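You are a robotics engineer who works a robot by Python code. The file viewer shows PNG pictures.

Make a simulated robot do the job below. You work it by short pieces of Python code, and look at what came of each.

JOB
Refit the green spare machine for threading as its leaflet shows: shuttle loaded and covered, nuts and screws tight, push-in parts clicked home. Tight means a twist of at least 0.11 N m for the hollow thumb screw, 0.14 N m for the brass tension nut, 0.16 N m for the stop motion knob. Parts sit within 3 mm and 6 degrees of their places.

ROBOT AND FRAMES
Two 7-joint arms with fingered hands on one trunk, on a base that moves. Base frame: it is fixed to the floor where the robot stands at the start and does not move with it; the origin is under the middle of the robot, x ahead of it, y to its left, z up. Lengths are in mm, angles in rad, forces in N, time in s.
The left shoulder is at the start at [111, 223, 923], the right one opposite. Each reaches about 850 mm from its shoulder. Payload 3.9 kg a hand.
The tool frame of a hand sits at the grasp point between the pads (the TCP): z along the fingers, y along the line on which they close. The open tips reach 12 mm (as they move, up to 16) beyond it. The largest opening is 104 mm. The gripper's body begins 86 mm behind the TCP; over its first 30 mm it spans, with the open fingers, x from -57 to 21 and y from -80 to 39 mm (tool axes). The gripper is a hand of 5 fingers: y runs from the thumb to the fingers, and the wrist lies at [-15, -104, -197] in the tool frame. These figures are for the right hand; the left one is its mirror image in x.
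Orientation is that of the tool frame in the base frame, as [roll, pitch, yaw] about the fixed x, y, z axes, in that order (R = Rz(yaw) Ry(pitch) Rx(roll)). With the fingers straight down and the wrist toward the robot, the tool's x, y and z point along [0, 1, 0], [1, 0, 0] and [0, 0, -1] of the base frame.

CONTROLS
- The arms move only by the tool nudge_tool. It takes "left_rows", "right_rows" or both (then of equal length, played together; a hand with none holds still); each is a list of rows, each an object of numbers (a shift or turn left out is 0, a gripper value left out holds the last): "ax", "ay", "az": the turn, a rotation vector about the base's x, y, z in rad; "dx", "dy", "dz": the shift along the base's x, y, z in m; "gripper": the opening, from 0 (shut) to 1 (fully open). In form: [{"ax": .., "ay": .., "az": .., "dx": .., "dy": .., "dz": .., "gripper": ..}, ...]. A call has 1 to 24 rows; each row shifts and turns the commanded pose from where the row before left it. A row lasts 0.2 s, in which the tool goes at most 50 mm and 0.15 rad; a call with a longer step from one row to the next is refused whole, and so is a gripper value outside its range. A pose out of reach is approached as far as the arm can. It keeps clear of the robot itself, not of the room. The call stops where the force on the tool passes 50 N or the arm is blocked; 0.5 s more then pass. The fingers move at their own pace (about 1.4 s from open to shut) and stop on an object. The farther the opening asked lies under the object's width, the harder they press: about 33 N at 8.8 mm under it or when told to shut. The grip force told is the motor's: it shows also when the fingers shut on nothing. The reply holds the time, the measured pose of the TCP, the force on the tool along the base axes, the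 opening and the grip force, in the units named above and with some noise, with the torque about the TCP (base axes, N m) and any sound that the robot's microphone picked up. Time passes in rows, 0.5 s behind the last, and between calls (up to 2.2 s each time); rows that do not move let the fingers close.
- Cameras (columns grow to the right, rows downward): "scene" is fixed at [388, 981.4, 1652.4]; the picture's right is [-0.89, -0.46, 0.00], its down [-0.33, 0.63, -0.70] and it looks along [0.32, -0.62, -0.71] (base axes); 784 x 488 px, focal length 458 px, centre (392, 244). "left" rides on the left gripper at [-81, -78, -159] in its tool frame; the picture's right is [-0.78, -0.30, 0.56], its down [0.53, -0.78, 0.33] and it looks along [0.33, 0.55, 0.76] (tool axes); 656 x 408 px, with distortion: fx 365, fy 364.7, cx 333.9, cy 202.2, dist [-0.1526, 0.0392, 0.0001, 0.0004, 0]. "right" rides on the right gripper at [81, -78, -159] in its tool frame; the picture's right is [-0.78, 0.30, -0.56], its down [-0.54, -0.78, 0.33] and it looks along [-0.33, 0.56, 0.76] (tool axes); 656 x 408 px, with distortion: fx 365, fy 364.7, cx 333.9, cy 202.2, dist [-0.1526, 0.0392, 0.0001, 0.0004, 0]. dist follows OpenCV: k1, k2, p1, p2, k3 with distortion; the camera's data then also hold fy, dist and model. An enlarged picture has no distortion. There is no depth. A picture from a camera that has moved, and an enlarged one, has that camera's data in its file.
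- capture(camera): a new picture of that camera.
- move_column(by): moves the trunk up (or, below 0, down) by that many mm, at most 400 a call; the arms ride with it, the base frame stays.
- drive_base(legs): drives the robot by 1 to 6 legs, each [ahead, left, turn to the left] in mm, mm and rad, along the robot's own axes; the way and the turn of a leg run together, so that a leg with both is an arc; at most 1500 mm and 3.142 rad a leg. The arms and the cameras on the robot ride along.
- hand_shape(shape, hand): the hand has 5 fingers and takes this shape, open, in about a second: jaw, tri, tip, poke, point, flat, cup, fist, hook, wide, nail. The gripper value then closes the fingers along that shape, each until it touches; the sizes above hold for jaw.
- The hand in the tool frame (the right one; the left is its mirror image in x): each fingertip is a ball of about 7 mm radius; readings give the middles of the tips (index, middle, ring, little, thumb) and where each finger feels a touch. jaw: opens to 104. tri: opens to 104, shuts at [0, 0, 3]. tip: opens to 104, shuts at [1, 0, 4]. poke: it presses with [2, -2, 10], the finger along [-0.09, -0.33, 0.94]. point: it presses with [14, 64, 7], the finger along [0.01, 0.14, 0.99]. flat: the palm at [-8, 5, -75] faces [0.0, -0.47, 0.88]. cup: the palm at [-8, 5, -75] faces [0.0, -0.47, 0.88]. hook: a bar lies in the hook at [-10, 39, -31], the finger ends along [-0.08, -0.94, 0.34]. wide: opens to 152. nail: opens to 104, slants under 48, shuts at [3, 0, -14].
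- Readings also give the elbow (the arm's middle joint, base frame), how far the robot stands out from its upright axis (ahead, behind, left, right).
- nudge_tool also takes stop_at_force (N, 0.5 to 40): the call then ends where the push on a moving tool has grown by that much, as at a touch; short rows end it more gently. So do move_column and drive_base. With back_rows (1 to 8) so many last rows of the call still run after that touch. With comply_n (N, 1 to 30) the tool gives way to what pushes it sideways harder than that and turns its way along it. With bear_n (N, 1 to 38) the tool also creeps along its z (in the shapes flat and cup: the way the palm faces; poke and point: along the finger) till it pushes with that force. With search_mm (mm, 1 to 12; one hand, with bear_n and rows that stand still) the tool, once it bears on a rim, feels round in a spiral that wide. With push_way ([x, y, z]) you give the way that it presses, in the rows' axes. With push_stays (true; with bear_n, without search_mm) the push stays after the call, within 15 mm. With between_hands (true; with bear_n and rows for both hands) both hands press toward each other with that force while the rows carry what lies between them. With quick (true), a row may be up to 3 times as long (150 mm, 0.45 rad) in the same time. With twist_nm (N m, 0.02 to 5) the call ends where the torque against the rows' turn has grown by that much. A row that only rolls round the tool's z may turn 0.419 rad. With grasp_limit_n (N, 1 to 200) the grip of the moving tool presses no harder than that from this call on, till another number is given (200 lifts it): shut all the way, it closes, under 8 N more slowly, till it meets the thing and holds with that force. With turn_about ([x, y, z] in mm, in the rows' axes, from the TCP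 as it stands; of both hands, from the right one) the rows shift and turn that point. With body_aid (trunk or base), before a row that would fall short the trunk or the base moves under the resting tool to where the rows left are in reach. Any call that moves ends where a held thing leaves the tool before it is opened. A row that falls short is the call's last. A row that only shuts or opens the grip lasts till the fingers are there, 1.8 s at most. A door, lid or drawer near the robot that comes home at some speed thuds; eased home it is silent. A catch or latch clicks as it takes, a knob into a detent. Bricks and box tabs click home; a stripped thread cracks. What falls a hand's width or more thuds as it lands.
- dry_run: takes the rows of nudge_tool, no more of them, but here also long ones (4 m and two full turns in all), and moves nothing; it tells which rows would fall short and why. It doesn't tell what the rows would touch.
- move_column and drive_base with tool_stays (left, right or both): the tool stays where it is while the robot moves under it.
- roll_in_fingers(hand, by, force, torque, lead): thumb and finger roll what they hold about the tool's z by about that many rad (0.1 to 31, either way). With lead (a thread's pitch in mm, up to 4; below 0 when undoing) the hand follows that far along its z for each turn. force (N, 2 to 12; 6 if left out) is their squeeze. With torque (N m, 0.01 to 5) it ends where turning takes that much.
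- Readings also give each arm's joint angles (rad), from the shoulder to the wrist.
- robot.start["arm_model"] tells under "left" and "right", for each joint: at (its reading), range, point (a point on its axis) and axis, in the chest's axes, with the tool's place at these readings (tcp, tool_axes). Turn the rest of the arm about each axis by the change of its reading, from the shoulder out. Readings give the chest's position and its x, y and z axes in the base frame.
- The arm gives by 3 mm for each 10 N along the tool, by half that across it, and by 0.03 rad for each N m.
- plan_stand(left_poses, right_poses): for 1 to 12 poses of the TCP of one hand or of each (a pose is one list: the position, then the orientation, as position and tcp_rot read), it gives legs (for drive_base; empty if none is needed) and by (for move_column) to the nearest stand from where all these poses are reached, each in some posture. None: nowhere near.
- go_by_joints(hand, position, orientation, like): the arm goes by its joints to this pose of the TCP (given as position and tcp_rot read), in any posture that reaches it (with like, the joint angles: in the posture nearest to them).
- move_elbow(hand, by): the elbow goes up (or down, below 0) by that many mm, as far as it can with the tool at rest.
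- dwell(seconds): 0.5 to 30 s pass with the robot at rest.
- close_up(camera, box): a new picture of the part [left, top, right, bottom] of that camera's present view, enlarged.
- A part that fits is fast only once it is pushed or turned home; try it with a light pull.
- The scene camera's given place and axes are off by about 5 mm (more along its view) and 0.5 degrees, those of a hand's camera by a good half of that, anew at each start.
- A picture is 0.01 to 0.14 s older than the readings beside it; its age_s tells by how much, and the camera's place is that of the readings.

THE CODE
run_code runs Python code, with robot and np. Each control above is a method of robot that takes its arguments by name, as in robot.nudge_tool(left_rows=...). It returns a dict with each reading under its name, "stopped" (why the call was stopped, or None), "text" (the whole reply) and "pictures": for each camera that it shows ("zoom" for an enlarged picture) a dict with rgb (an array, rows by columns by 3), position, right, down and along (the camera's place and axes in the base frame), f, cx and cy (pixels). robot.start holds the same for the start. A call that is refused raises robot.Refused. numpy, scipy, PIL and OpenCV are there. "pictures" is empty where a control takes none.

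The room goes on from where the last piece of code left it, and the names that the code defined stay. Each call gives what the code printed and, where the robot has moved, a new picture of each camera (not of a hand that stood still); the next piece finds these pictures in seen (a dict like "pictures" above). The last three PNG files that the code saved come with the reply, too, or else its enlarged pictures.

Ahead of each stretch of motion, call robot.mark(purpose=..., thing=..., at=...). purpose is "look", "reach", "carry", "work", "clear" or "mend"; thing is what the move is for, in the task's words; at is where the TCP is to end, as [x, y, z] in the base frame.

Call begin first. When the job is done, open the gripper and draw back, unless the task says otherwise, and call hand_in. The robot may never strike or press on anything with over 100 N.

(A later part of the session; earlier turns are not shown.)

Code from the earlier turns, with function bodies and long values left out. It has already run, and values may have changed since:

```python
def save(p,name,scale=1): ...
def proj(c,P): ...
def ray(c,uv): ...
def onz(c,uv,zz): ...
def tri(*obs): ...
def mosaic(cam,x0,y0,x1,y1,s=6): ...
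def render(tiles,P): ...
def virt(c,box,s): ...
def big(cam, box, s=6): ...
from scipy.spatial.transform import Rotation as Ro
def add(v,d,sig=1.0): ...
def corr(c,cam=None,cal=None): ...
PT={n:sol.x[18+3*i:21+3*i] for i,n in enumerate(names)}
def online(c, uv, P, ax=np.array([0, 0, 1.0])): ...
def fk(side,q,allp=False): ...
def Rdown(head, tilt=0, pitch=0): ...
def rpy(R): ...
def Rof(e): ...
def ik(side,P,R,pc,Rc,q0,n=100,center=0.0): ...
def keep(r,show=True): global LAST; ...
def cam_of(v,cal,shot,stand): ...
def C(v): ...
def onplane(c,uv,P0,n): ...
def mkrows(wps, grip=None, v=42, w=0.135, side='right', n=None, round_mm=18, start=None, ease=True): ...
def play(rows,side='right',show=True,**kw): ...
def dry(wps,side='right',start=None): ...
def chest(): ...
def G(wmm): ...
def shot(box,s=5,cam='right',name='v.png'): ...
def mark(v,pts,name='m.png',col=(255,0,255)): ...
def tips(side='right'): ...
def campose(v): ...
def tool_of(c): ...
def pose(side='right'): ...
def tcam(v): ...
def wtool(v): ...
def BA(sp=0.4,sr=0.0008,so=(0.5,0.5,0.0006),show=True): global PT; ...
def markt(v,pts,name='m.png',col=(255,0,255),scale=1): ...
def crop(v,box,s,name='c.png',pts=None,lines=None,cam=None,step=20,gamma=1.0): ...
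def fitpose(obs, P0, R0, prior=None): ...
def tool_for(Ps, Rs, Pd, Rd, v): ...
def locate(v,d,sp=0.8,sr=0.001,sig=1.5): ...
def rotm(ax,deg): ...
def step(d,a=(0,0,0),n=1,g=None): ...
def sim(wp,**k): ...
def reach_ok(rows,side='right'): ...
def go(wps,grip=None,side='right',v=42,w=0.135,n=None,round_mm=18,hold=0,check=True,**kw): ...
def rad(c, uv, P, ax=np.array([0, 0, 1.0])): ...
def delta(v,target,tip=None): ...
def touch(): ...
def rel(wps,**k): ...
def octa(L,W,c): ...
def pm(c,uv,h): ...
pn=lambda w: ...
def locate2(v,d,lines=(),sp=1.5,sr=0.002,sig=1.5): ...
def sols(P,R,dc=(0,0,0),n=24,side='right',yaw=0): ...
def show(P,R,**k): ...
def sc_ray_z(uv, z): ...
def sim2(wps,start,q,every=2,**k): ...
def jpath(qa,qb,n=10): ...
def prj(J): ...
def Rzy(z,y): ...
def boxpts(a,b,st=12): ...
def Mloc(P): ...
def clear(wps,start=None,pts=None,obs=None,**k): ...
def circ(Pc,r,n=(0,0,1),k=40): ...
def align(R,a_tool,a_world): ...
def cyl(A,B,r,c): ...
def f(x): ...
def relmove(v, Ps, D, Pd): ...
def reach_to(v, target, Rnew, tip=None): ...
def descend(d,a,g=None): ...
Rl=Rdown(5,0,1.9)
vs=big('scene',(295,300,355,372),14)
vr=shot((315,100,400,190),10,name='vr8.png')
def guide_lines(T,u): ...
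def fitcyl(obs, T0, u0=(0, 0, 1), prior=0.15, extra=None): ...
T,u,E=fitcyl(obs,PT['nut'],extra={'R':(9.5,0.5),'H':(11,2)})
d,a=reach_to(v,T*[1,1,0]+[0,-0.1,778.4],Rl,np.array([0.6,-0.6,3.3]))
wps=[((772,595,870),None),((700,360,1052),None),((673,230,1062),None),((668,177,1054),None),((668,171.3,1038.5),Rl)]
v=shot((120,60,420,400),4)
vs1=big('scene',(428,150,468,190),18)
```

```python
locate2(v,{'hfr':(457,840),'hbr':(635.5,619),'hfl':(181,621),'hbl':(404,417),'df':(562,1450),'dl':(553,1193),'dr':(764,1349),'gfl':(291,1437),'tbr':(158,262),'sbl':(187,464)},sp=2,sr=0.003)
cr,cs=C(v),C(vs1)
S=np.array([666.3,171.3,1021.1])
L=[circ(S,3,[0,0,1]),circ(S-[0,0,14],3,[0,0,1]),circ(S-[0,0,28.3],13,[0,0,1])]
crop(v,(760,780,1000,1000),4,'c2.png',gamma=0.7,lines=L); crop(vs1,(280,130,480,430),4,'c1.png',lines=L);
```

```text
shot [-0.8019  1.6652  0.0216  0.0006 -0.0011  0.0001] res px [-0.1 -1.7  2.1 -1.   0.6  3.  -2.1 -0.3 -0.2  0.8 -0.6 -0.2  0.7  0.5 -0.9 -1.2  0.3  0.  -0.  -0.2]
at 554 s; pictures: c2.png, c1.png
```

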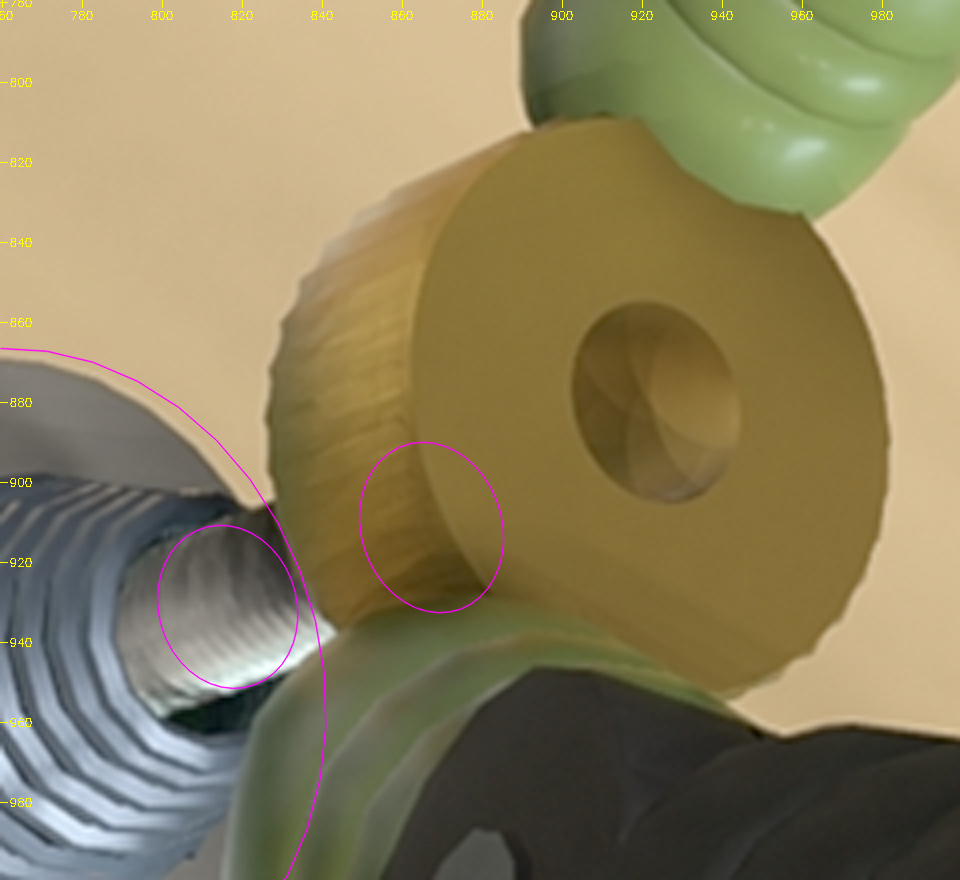

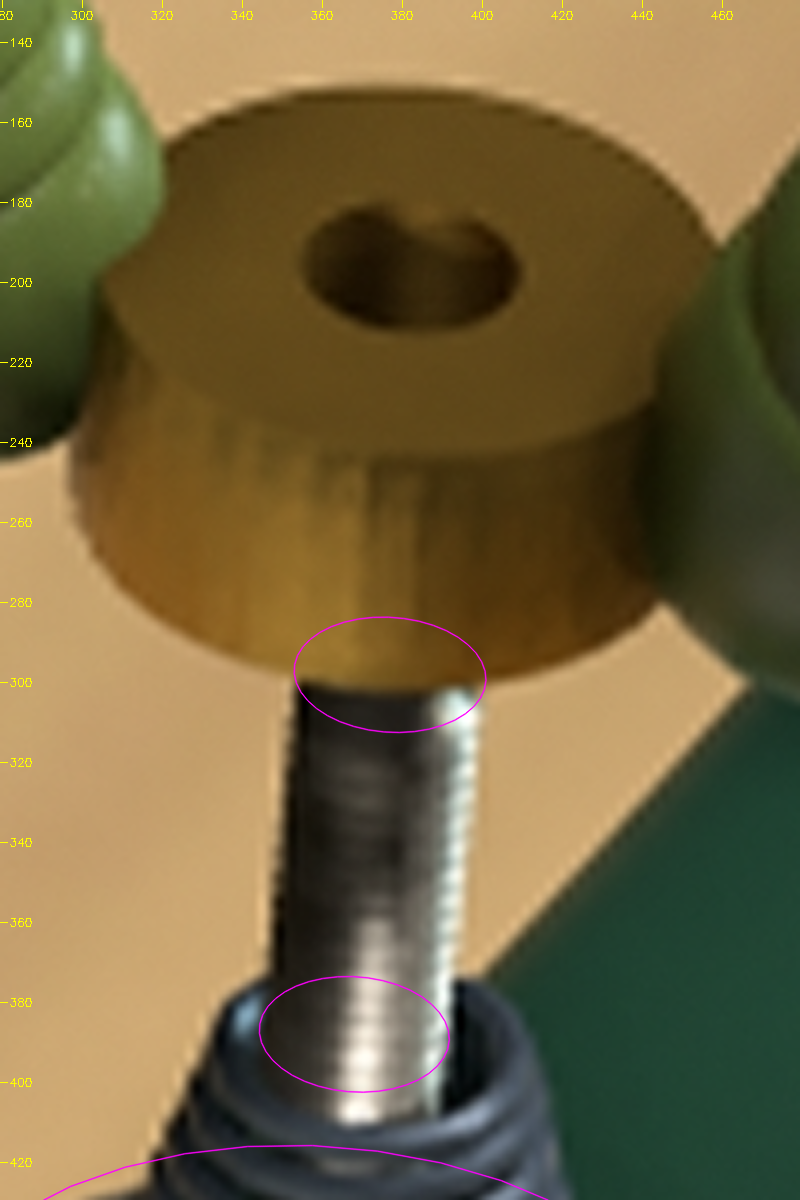

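```python
obs=[(cr,'p',0,0,[(923.7,880)]),(cs,'p',0,0,[(382.3,196.3)]),(cr,'c',0,'R',[(862.5,870),(882,928),(982,888),(940,954),(905,809.5),(878,822)]),(cs,'c',0,'R',[(375,150.5),(390,243),(305,198),(450,181)]),
     (cr,'c','H','R',[(826.5,885),(843,936),(840,842)]),(cs,'c','H','R',[(380,302.5),(297,250),(440,283),(325,290)])]
T,u,E=fitcyl(obs,S+[0,0,17],extra={'R':(9.8,0.3),'H':(9.5,0.5)})
B=T-E['H']*u; print('bottom',B.round(2),(S-B).round(2)); Pw,Rw=wtool(v); print('tool',(Rw.T@((T+B)/2-Pw)).round(1),(Rw.T@u).round(3))
```

```text
T [ 666.23  172.98 1037.54] u [-0.037 -0.022  0.999] {'R': 9.68, 'H': 8.9} res [ 0.13 -0.16  0.09  0.17  0.03  0.07 -0.18  0.22 -0.22  0.24  0.15 -0.16  0.1  -0.11  0.02  0.08 -0.06 -0.08 -0.04 -0.31  0.18]
bottom [ 666.56  173.17 1028.65] [-0.26 -1.87 -7.55]
tool [ 1.2 -1.3  4. ] [-0.026  0.002 -1.   ]
at 554 s; pictures: none, as the robot has not moved
```

```python
D=Ro.from_rotvec(np.cross(u,[0,0,1])*[0.6,1,1]).as_matrix()
d,a=relmove(v,B,D,S+[0,0,1.5]); print(d.round(2),a.round(3))
play(step([d[0],d[1],d[2]*0.65],a)+step([0,0,d[2]*0.35])+[{}]+step([0,0,-15],n=10),stop_at_force=2); touch()
v=shot((200,130,420,400),4); vs1=big('scene',(428,150,468,190),18); save(vs1,'vs.png')
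```

```text
[ 0.05 -1.76 -6.08] [-0.013  0.037  0.   ]
t 555.4 P [670.9, 170.3, 1032.9] rot [3.139, 0.013, 1.651] F [-1.1, -0.4, -0.2] T [-0.03, 0.0, -0.02] w 15.3 g 5.6 | stop: stopped in row 4 (right hand): the force on the tool changed by as much as was asked; the commanded pose now lies on the row's line, as far along as the tool got | ["right joints allow a turn about the tool's z of: [1.396, -1.571]", "stopped in row 4 (right hand): the force on the tool changed by as much as was asked; the commanded pose now lies on the row's line, as far along as the tool got"]
   tips [[0.9, 13.3, 4.7], [0.4, -17.7, 2.4]] touch [[-0.2, 8.2, 3.7], None, None, None, [0.6, -11.2, 3.3]]
at 555 s; pictures: scene, right, v.png, vs.png
```

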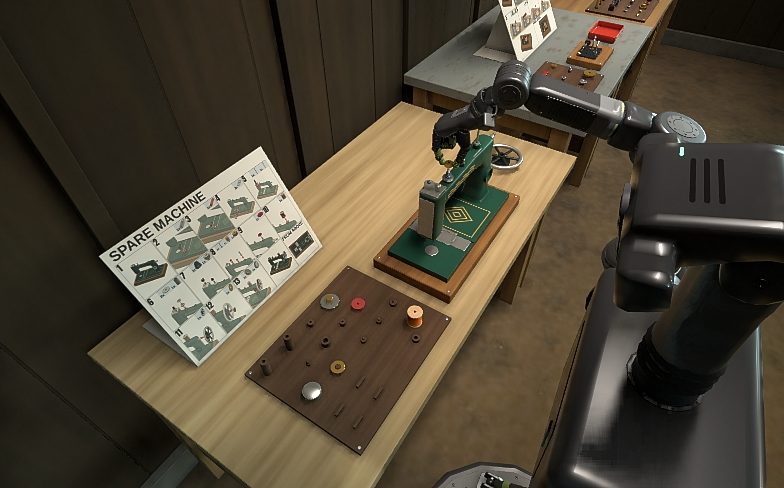

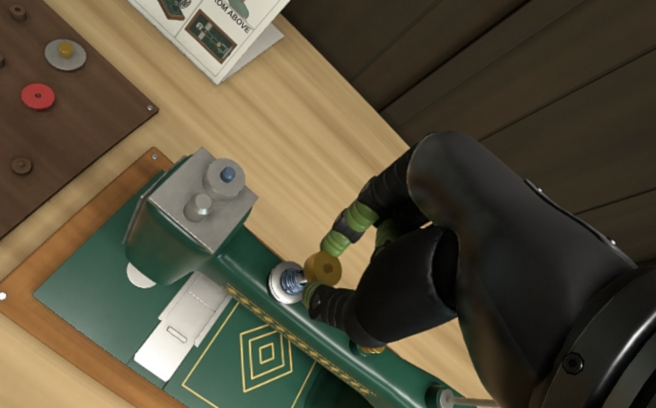

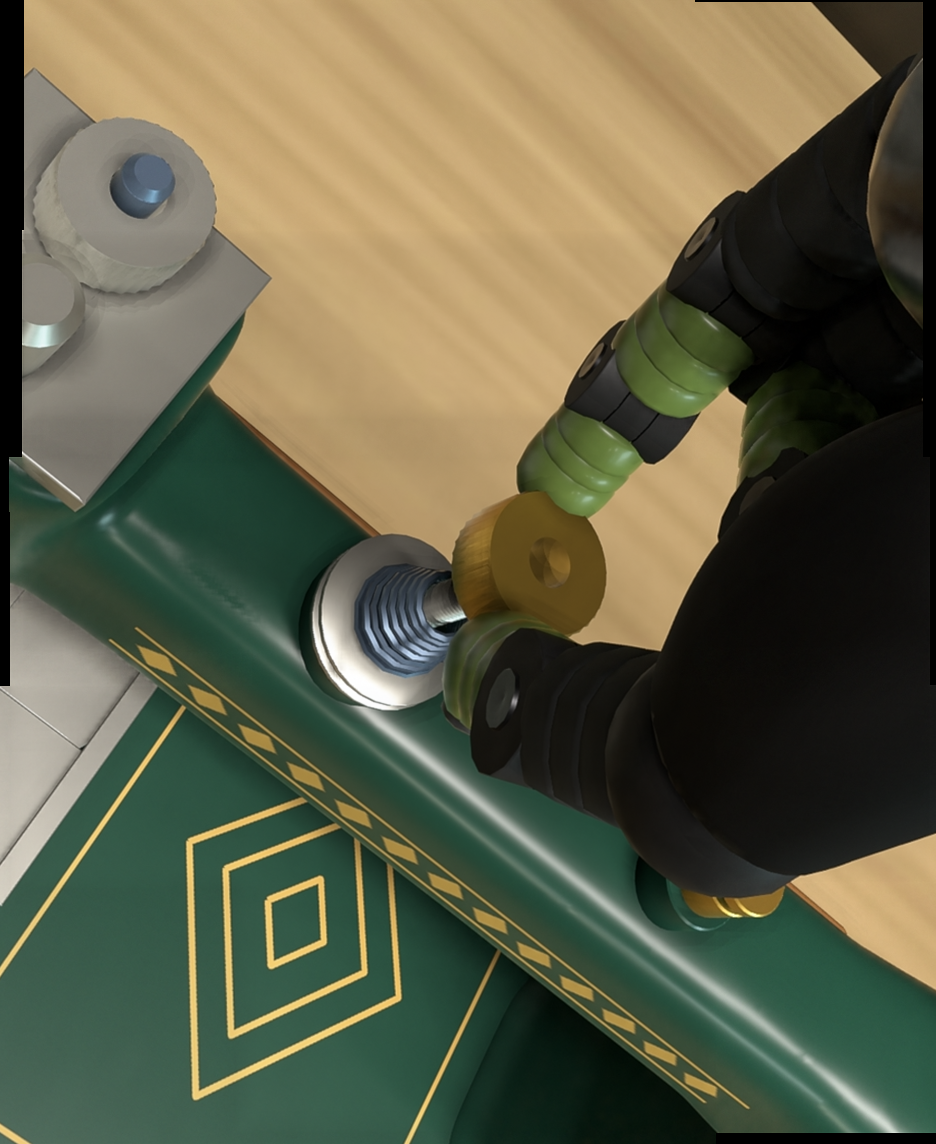

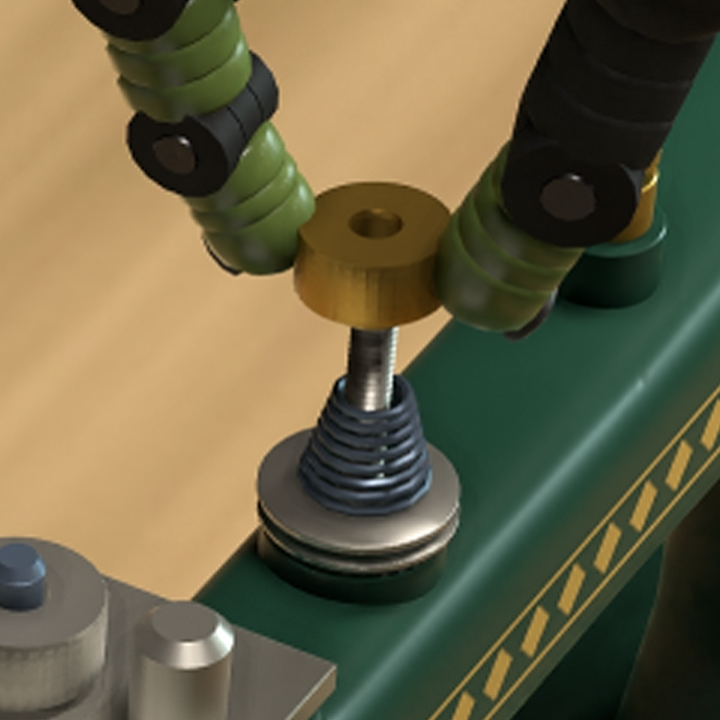

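```python
locate2(v,{'hfr':(84,504),'hbr':(271,278),'hbl':(34,69),'df':(196,1098),'dl':(189,841),'dr':(399,997)},sp=2,sr=0.003)
cr,cs=C(v),C(vs1)
L=[circ(S,3,[0,0,1]),circ(S-[0,0,14],3,[0,0,1])]
crop(v,(390,460,630,680),4,'c2.png',gamma=0.7,lines=L); crop(vs1,(280,160,480,400),4,'c1.png',lines=L);
```

```text
shot [-0.2388  1.4653 -0.8632  0.0002  0.0013 -0.0014] res px [ 0.2 -0.2  1.3  0.1 -1.7  0.4 -0.1 -1.7  0.1 -0.2  0.4  1.8]
at 555 s; pictures: c2.png, c1.png
```

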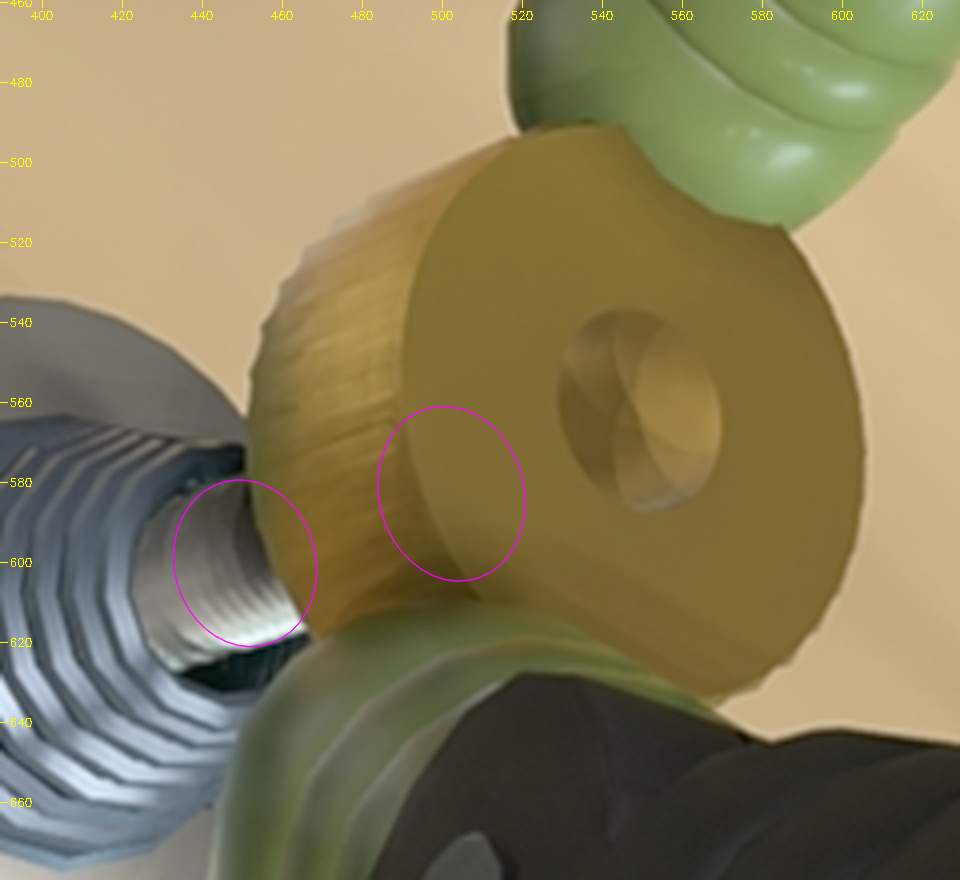

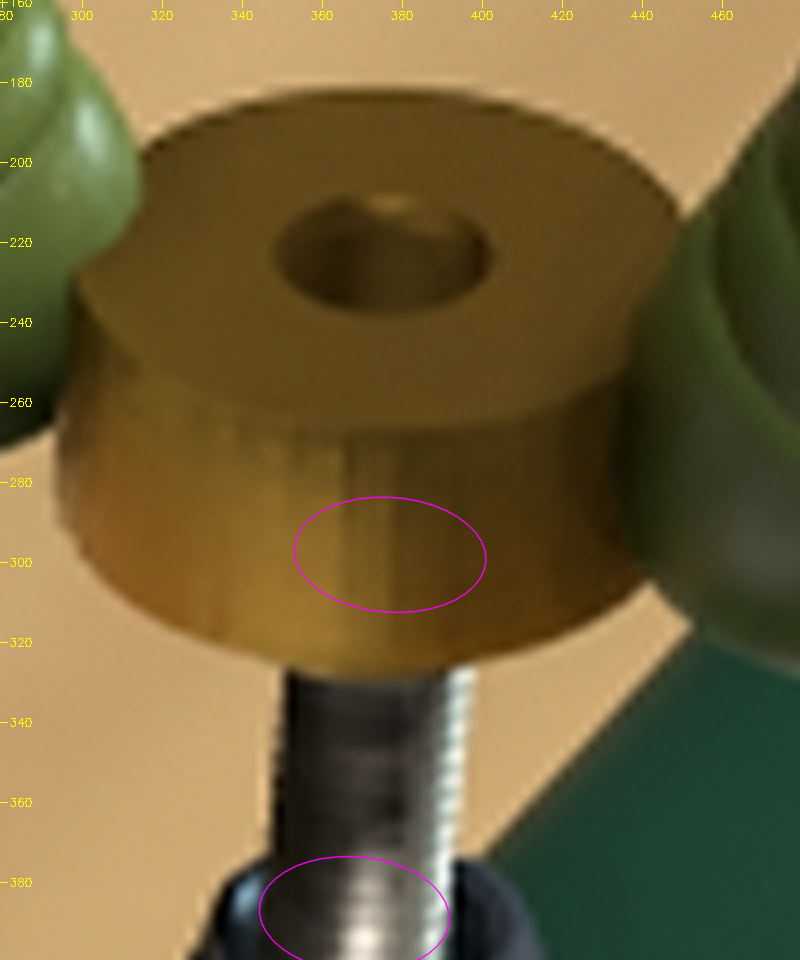

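```python
obs=[(cr,'p',0,0,[(549.3,561.8)]),(cs,'p',0,0,[(375.5,223.2)]),(cr,'c',0,'R',[(489.5,553),(509,609),(606,573),(566,635),(532,491.5),(505,504)]),(cs,'c',0,'R',[(370,181),(378,266.5),(298,229),(445,207)]),
     (cr,'c','H','R',[(451,570),(467,618),(465,524)]),(cs,'c','H','R',[(372,328.5),(293.5,279),(438,307),(320,315)])]
T,u,E=fitcyl(obs,S+[0,0,11],extra={'R':(9.7,0.2),'H':(8.9,0.3)})
B=T-E['H']*u; print('bottom',B.round(2),(S-B).round(2)); Pw,Rw=wtool(v); print('tool',(Rw.T@((T+B)/2-Pw)).round(1),(Rw.T@u).round(3))
# the nut on the tray, seen earlier, for a collar under it
crop(vs,(140,700,330,900),5,'c1.png',gamma=0.6); crop(vr,(260,170,420,340),5,'c2.png',gamma=0.6);
```

```text
T [ 667.38  171.29 1032.05] u [ 0.035 -0.043  0.998] {'R': 9.7, 'H': 8.87} res [ 0.08 -0.1   0.08  0.13  0.03  0.01 -0.1   0.09 -0.22  0.15  0.07 -0.13  0.12 -0.05  0.08  0.13 -0.1   0.08  0.06 -0.23 -0.04]
bottom [ 667.08  171.68 1023.19] [-0.78 -0.38 -2.09]
tool [ 1.1 -1.4  4.7] [-0.057  0.035 -0.998]
at 555 s; pictures: c1.png, c2.png
```

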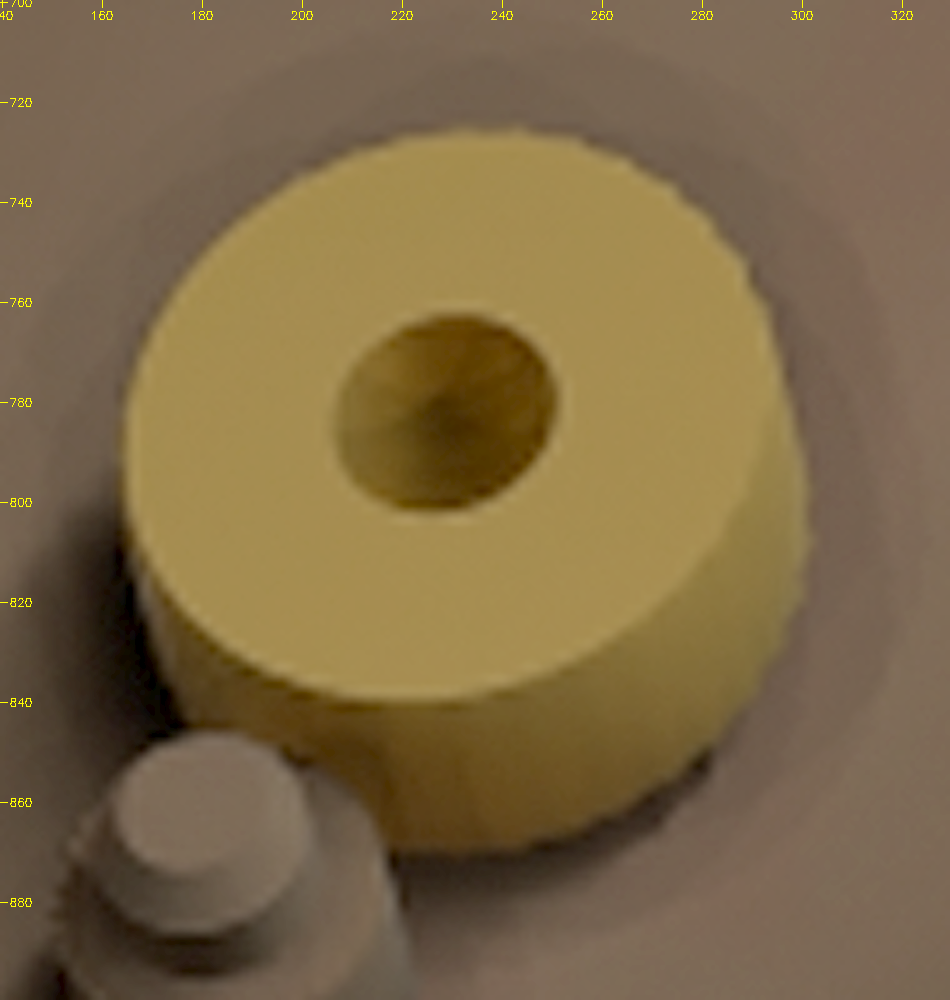

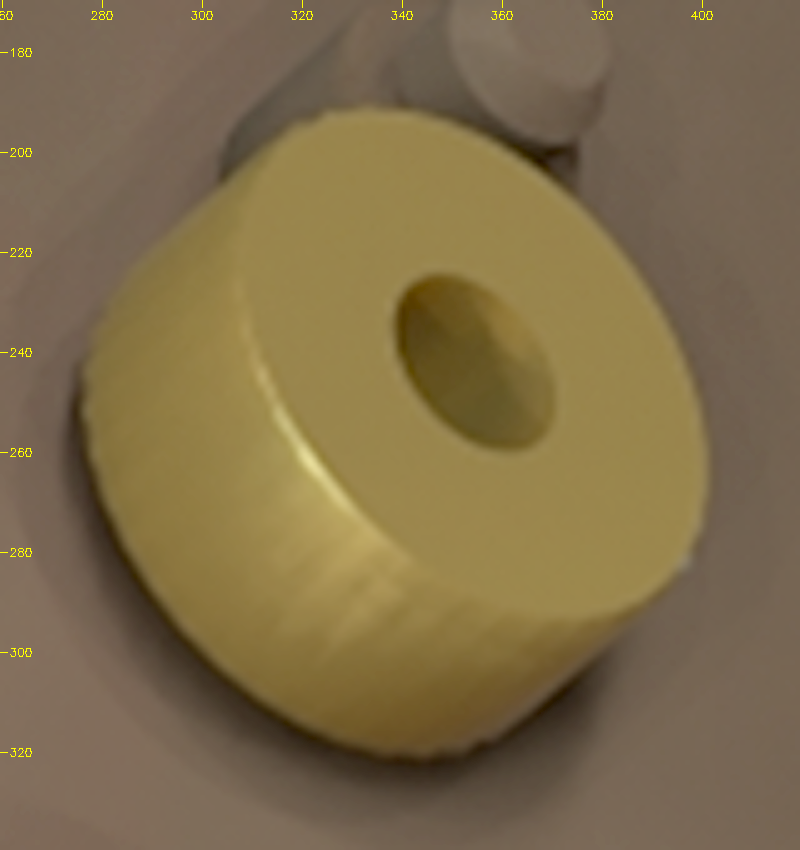

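```python
Bc=T-12.2*u
D=Ro.from_rotvec(np.cross(u,[0,0,1])*0.7).as_matrix()
d,a=relmove(v,Bc,D,np.array([S[0],S[1],Bc[2]+0.6])); print(d.round(2),a.round(3))
play(step(d,a)+[{}]+step([0,0,-14],n=10),stop_at_force=2.5); touch()
v=shot((200,130,420,400),4); vs1=big('scene',(428,150,468,190),18); save(vs1,'vs.png')
```

```text
[-0.96 -0.14  0.67] [-0.03  -0.024  0.   ]
t 558.5 P [669.0, 170.8, 1022.9] rot [3.113, 0.043, 1.655] F [-0.9, 0.6, 1.0] T [-0.02, -0.01, 0.0] w 13.7 g 5.0 | stop: stopped in row 12 (right hand): the force on the tool changed by as much as was asked; the commanded pose now lies on the row's line, as far along as the tool got | ["right joints allow a turn about the tool's z of: [1.396, -1.745]", "stopped in row 12 (right hand): the force on the tool changed by as much as was asked; the commanded pose now lies on the row's line, as far along as the tool got"]
   tips [[0.9, 13.3, 4.7], [0.4, -17.7, 2.4]] touch [[0.2, 8.5, 4.3], None, None, None, [-0.3, -11.5, 2.8]]
at 558 s; pictures: scene, right, v.png, vs.png
```

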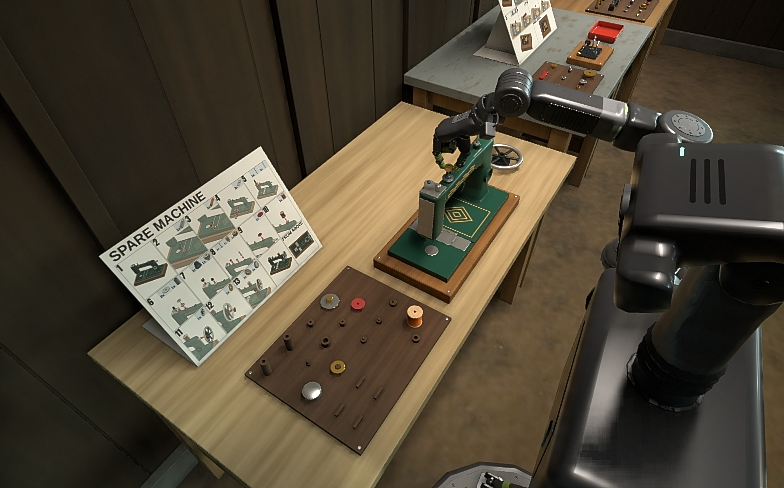

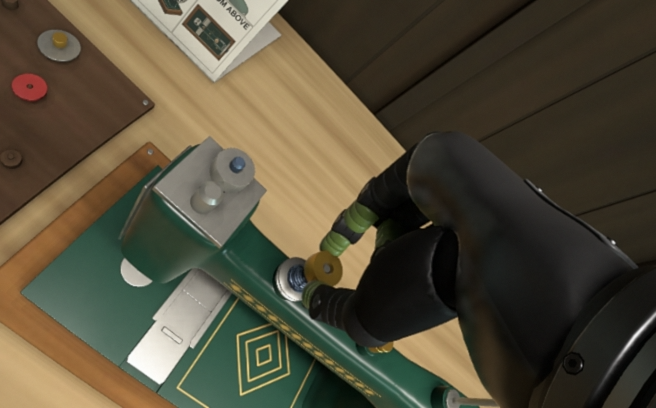

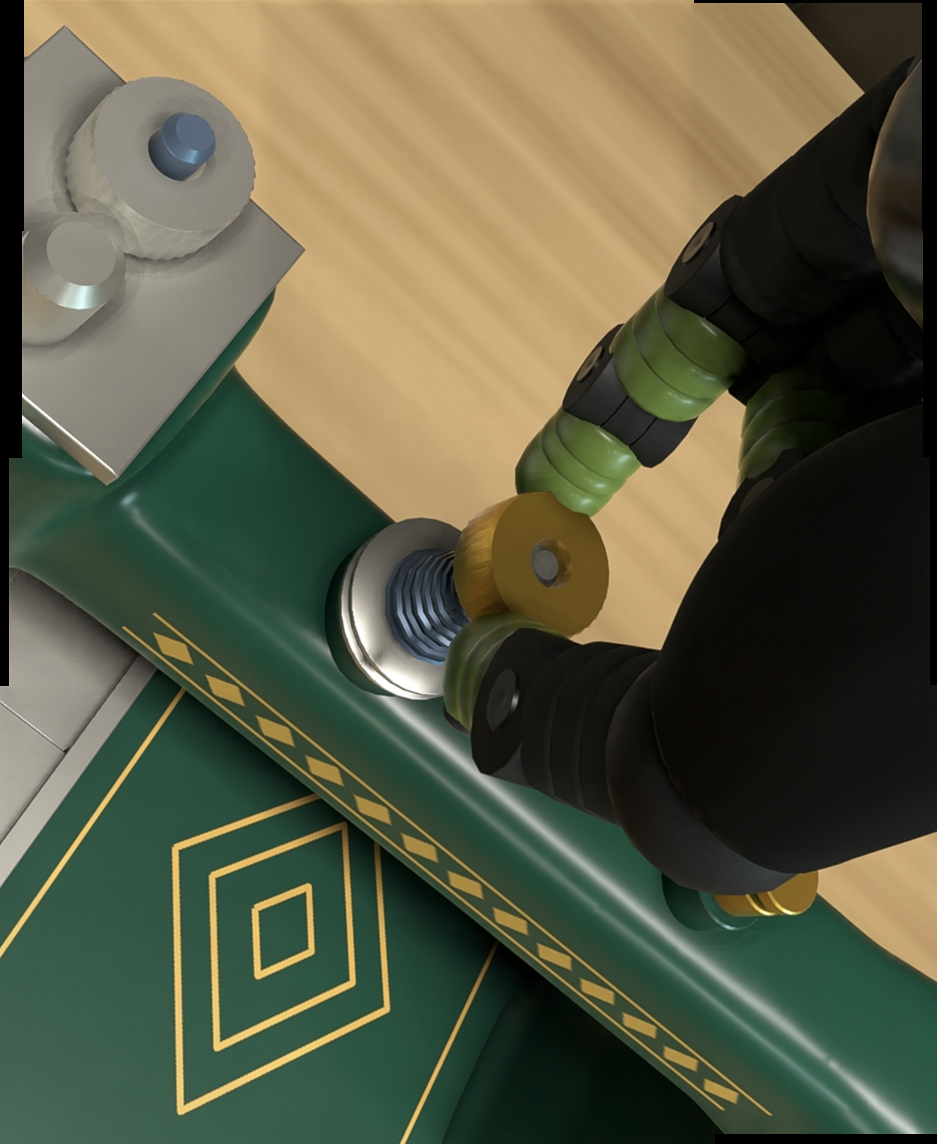

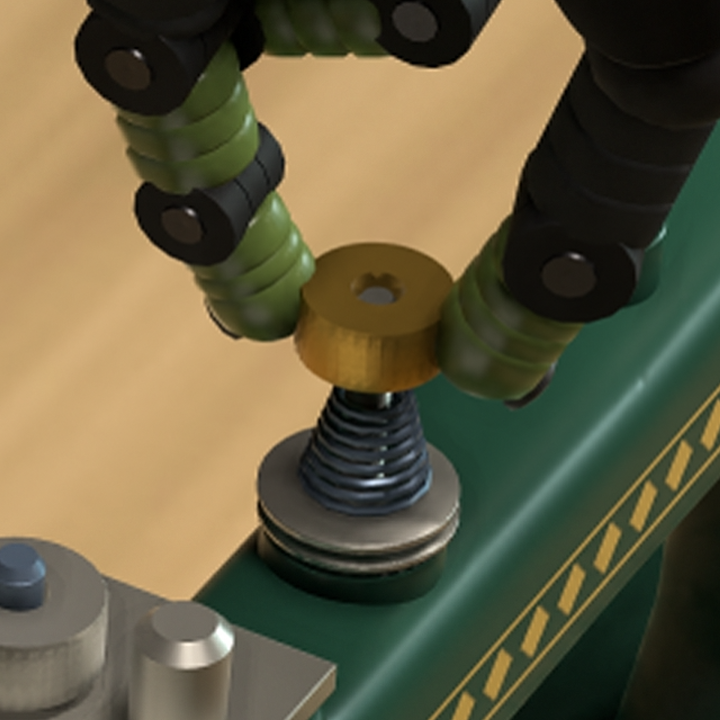

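```python
locate2(v,{'hfr':(116,478),'hbr':(305,250),'hbl':(64,26),'df':(181,1112),'dl':(175,848),'dr':(387,1009),'stud':(545,564)},sp=2,sr=0.003)
Tn,res=tri((C(v),(551,562)),(C(vs1),(377,288))); print(Tn,res)
d,a=reach_to(v,np.array([S[0],S[1],Tn[2]-4.5]),Rdown(5),np.array([0.7,-0.4,3.5])); print(d.round(2),a.round(3))
robot.mark(purpose='work',thing='brass tension nut',at=[667,171,1018])
play(step(d,a)+[{}],grasp_limit_n=3); touch()
r=keep(robot.roll_in_fingers(hand='right',by=7,force=6,torque=0.19,lead=1.0)); touch()
v=shot((200,130,420,400),4); vs1=big('scene',(428,150,468,190),18); save(vs1,'vs.png')
```

```text
shot [-0.2171  0.1473  1.0972  0.0001  0.0005 -0.0006] res px [ 1.2 -1.3  0.6 -0.2 -1.7  1.  -0.5 -0.6 -0.2 -1.1  0.8  1.4 -0.1  0.8]
[ 666.2  171.7 1022.8] [0.1 0.1]
[-0.82 -0.32 -0.88] [0.038 0.031 0.002]
t 559.3 P [668.7, 170.3, 1022.8] rot [-3.139, 0.007, 1.656] F [-0.1, 1.0, 2.7] T [0.01, -0.05, 0.05] w 13.7 g 3.3 | stop: None | ["right joints allow a turn about the tool's z of: [1.396, -1.571]"]
   tips [[0.9, 13.3, 4.7], [0.4, -17.7, 2.4]] touch [[0.4, 8.6, 3.6], None, None, None, [0.0, -11.1, 1.9]]
t 581.7 P [667.5, 170.3, 1019.4] rot [-3.137, 0.007, 1.656] F [0.1, 0.6, -0.4] T [0.0, -0.01, 0.0] w 20.2 g 0.0 | stop: None | ['fingers rolled: 7.051', 'strokes: 11']
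   tips [[7.0, 17.0, 3.9], [-7.2, -19.5, 3.0]] touch None
at 582 s; pictures: scene, right, v.png, vs.png
```

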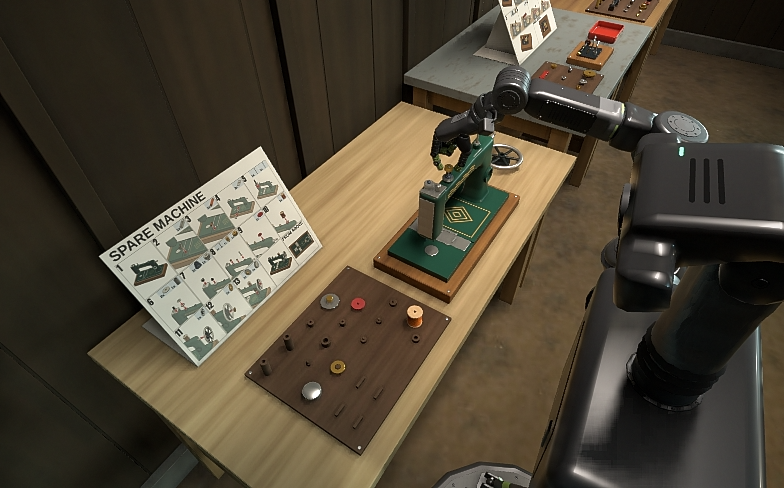

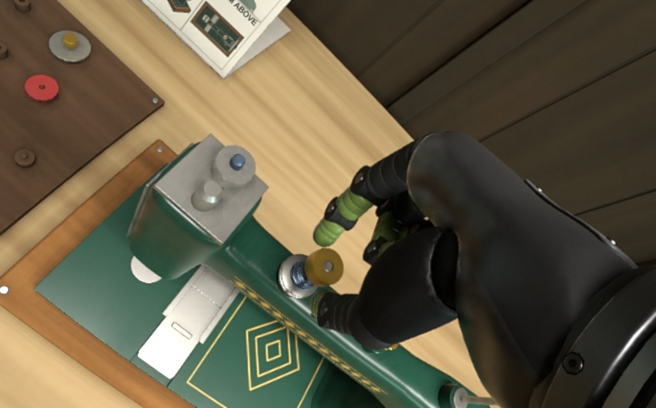

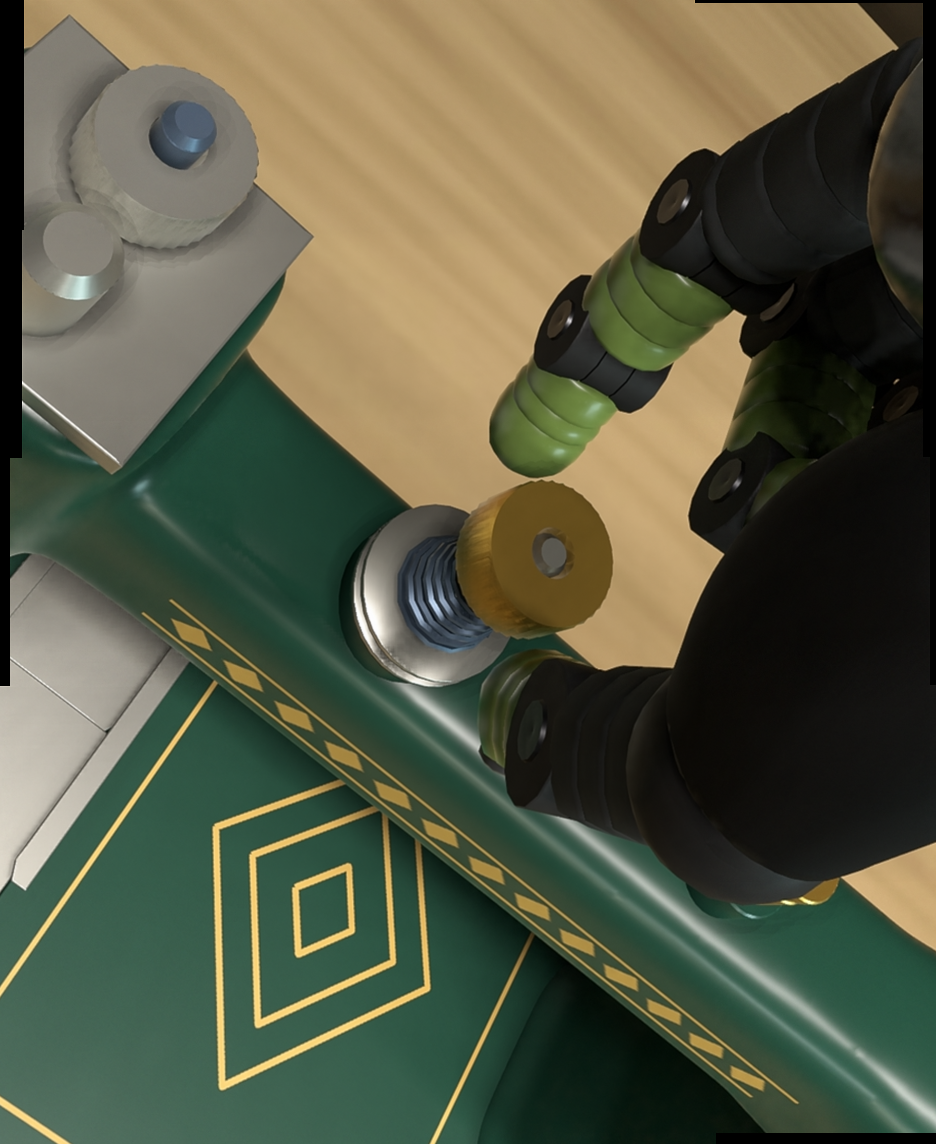

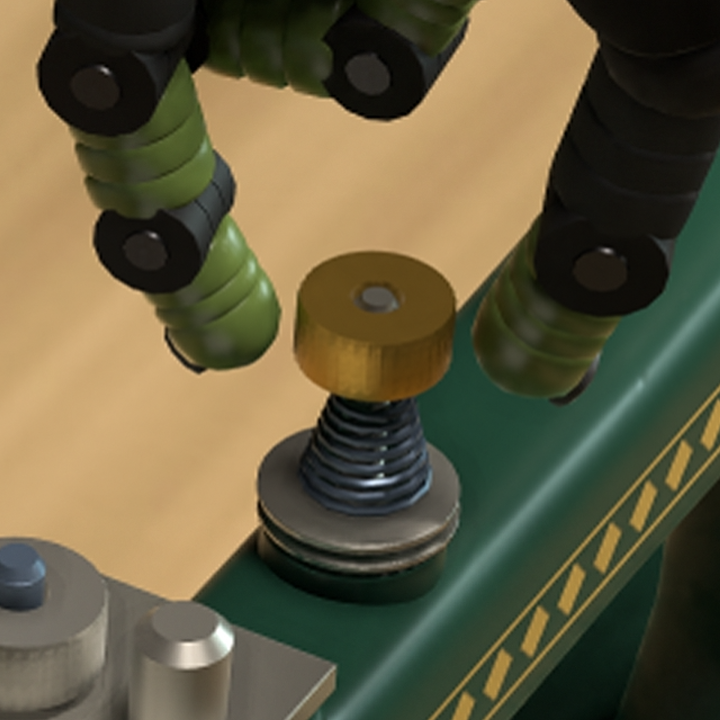

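```python
r=keep(robot.roll_in_fingers(hand='right',by=19,force=6,torque=0.19,lead=1.0)); touch()
v=shot((200,130,420,400),4); vs1=big('scene',(428,150,468,190),18); save(vs1,'vs.png')
```

```text
t 669.2 P [669.3, 171.5, 1017.8] rot [-3.139, 0.002, 2.013] F [-0.6, -0.2, 0.6] T [-0.03, -0.01, -0.05] w 38.8 g 0.0 | stop: the twist at the wrist rose to the torque asked for | ['fingers rolled: 14.783', 'strokes: 20', 'stopped: the twist at the wrist rose to the torque asked for']
   tips [[0.3, 25.3, 3.3], [0.0, -27.1, 2.6]] touch None
at 669 s; pictures: scene, right, v.png, vs.png
```

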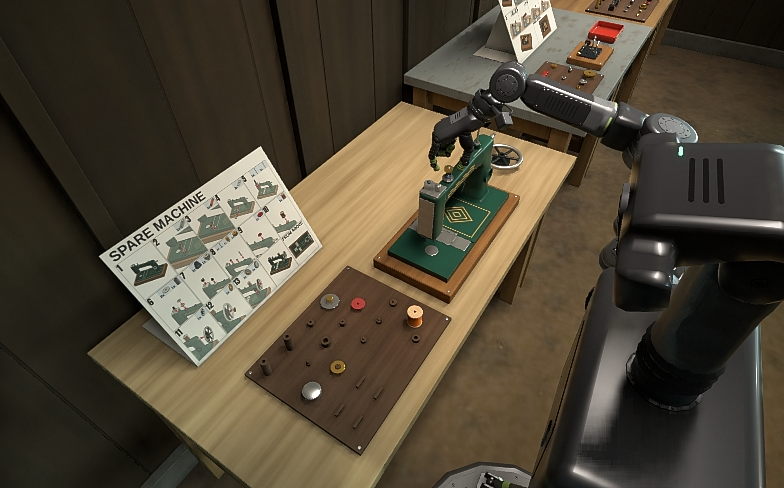

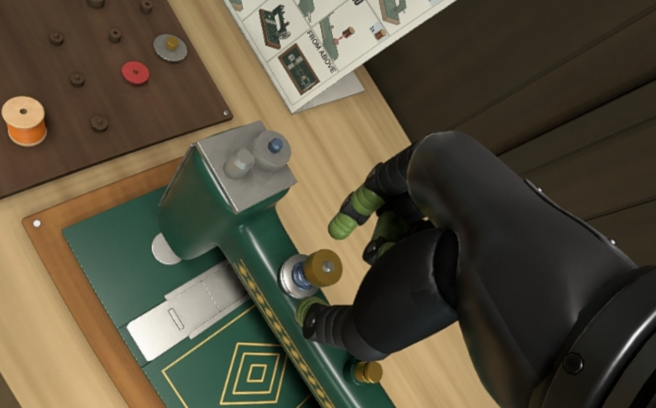

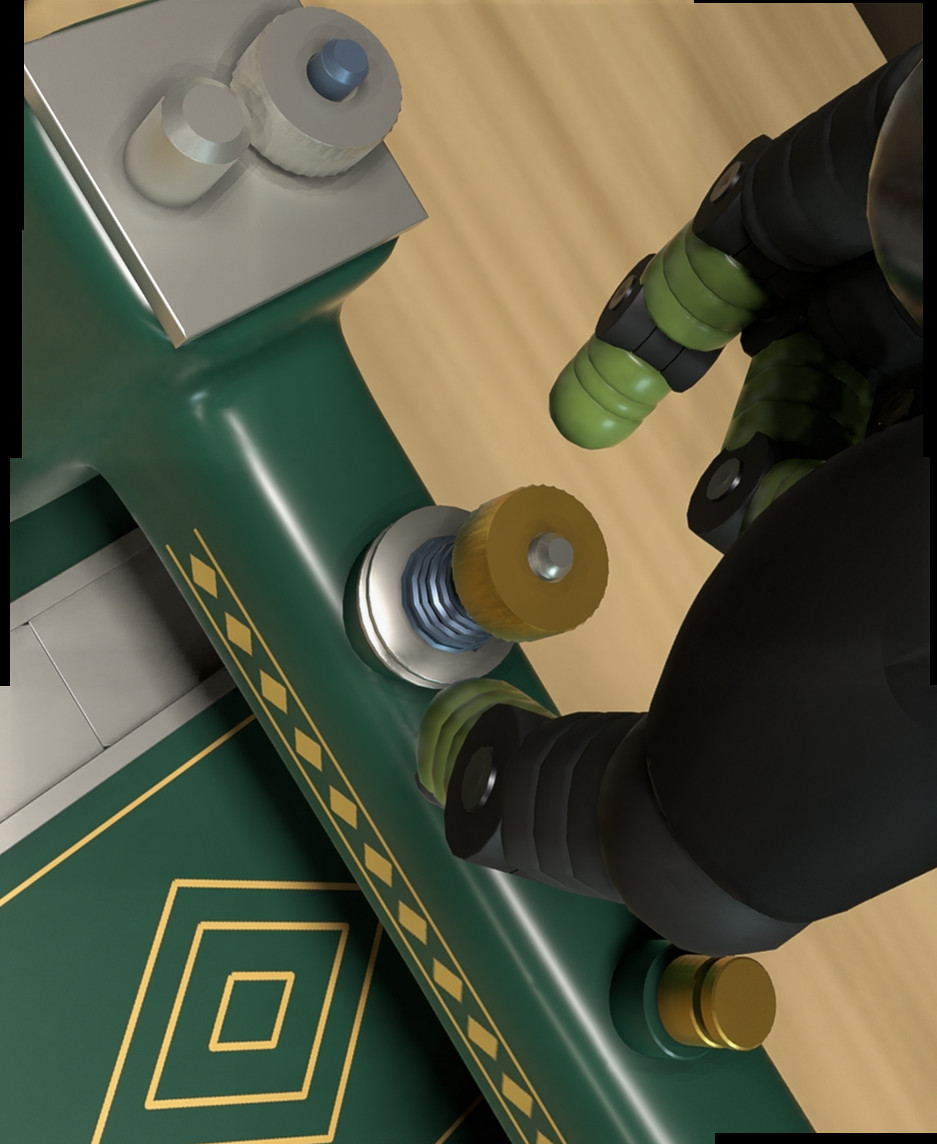

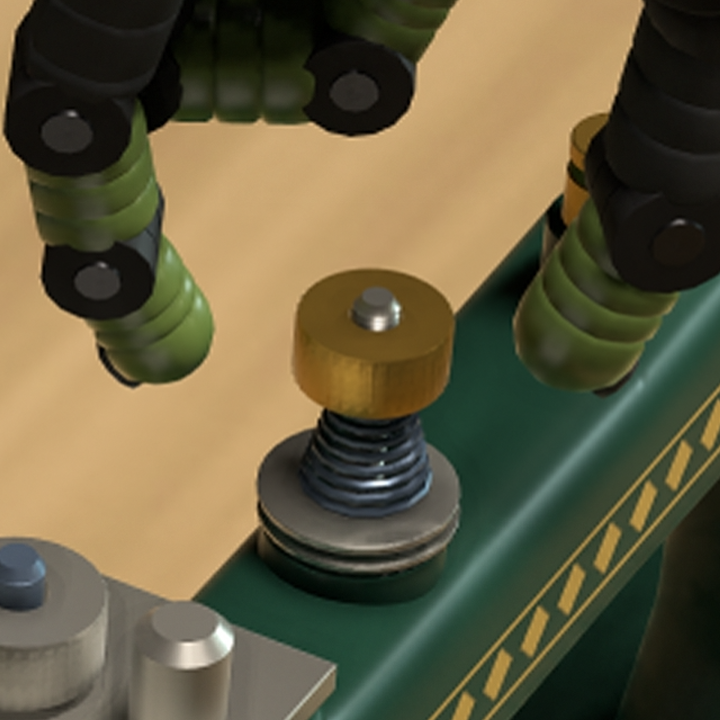

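```python
P,R=pose()
robot.mark(purpose='clear',thing='brass tension nut',at=(P+[0,0,30]).round().tolist())
go([(P+[0,0,30],Rdown(20))])
robot.mark(purpose='reach',thing='red felt',at=[758,449,783])
Rf=Rdown(5,-6,1.9)
wps=[((690,300,1054),Rdown(10,-3)),((750,430,915),Rf),((758.5,448.8,812),Rf)]
clear(wps)
go(wps,grip=[(0.2,G(44))])
v=shot((120,60,420,400),3.5); mark(v,{k:PT[k] for k in ['felt','gh','cover','peg','tbr','d1','d2','h1']}|{'ph':np.array([827.9,542.3,780.7])})
```

```text
t 670.2 P [668.6, 171.8, 1049.5] rot [3.139, 0.001, 1.919] F [0.4, 0.0, -1.1] T [-0.01, 0.03, 0.03] w 38.8 g 0.1 | stop: None | ["right joints allow a turn about the tool's z of: [1.571, -1.222]"]
  err [-0.3  1.1 -0.9] [ 0.001 -0.001 -0.001] q [1.037, 1.567, -0.672, 1.674, 1.752, -1.246, -0.243] elb [285.6, 111.0, 1159.2]
clearance {'head': (29.8, array([ 709.,  341., 1010.]), array([-50., -10., -35.]))}
t 673.5 P [760.3, 447.4, 812.6] rot [3.113, -0.102, 1.653] F [0.3, 0.7, -0.4] T [0.0, 0.03, -0.02] w 43.7 g 0.2 | stop: None | ["right joints allow a turn about the tool's z of: [2.443, -3.316]"]
  err [ 1.3 -2.2  1.9] [-0.003  0.006 -0.005] q [0.826, 0.876, -0.983, 1.841, 0.677, -1.07, 0.848] elb [428.6, 199.9, 1000.5]
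felt [708.1 818.3]; gh [421.6 601.4]; cover [765.8 460.4]; d1 [ 425.7 1155.5]; d2 [ 50.5 901.7]; ph [447.1 246.2];
at 674 s; pictures: scene, right, v.png, m.png
```

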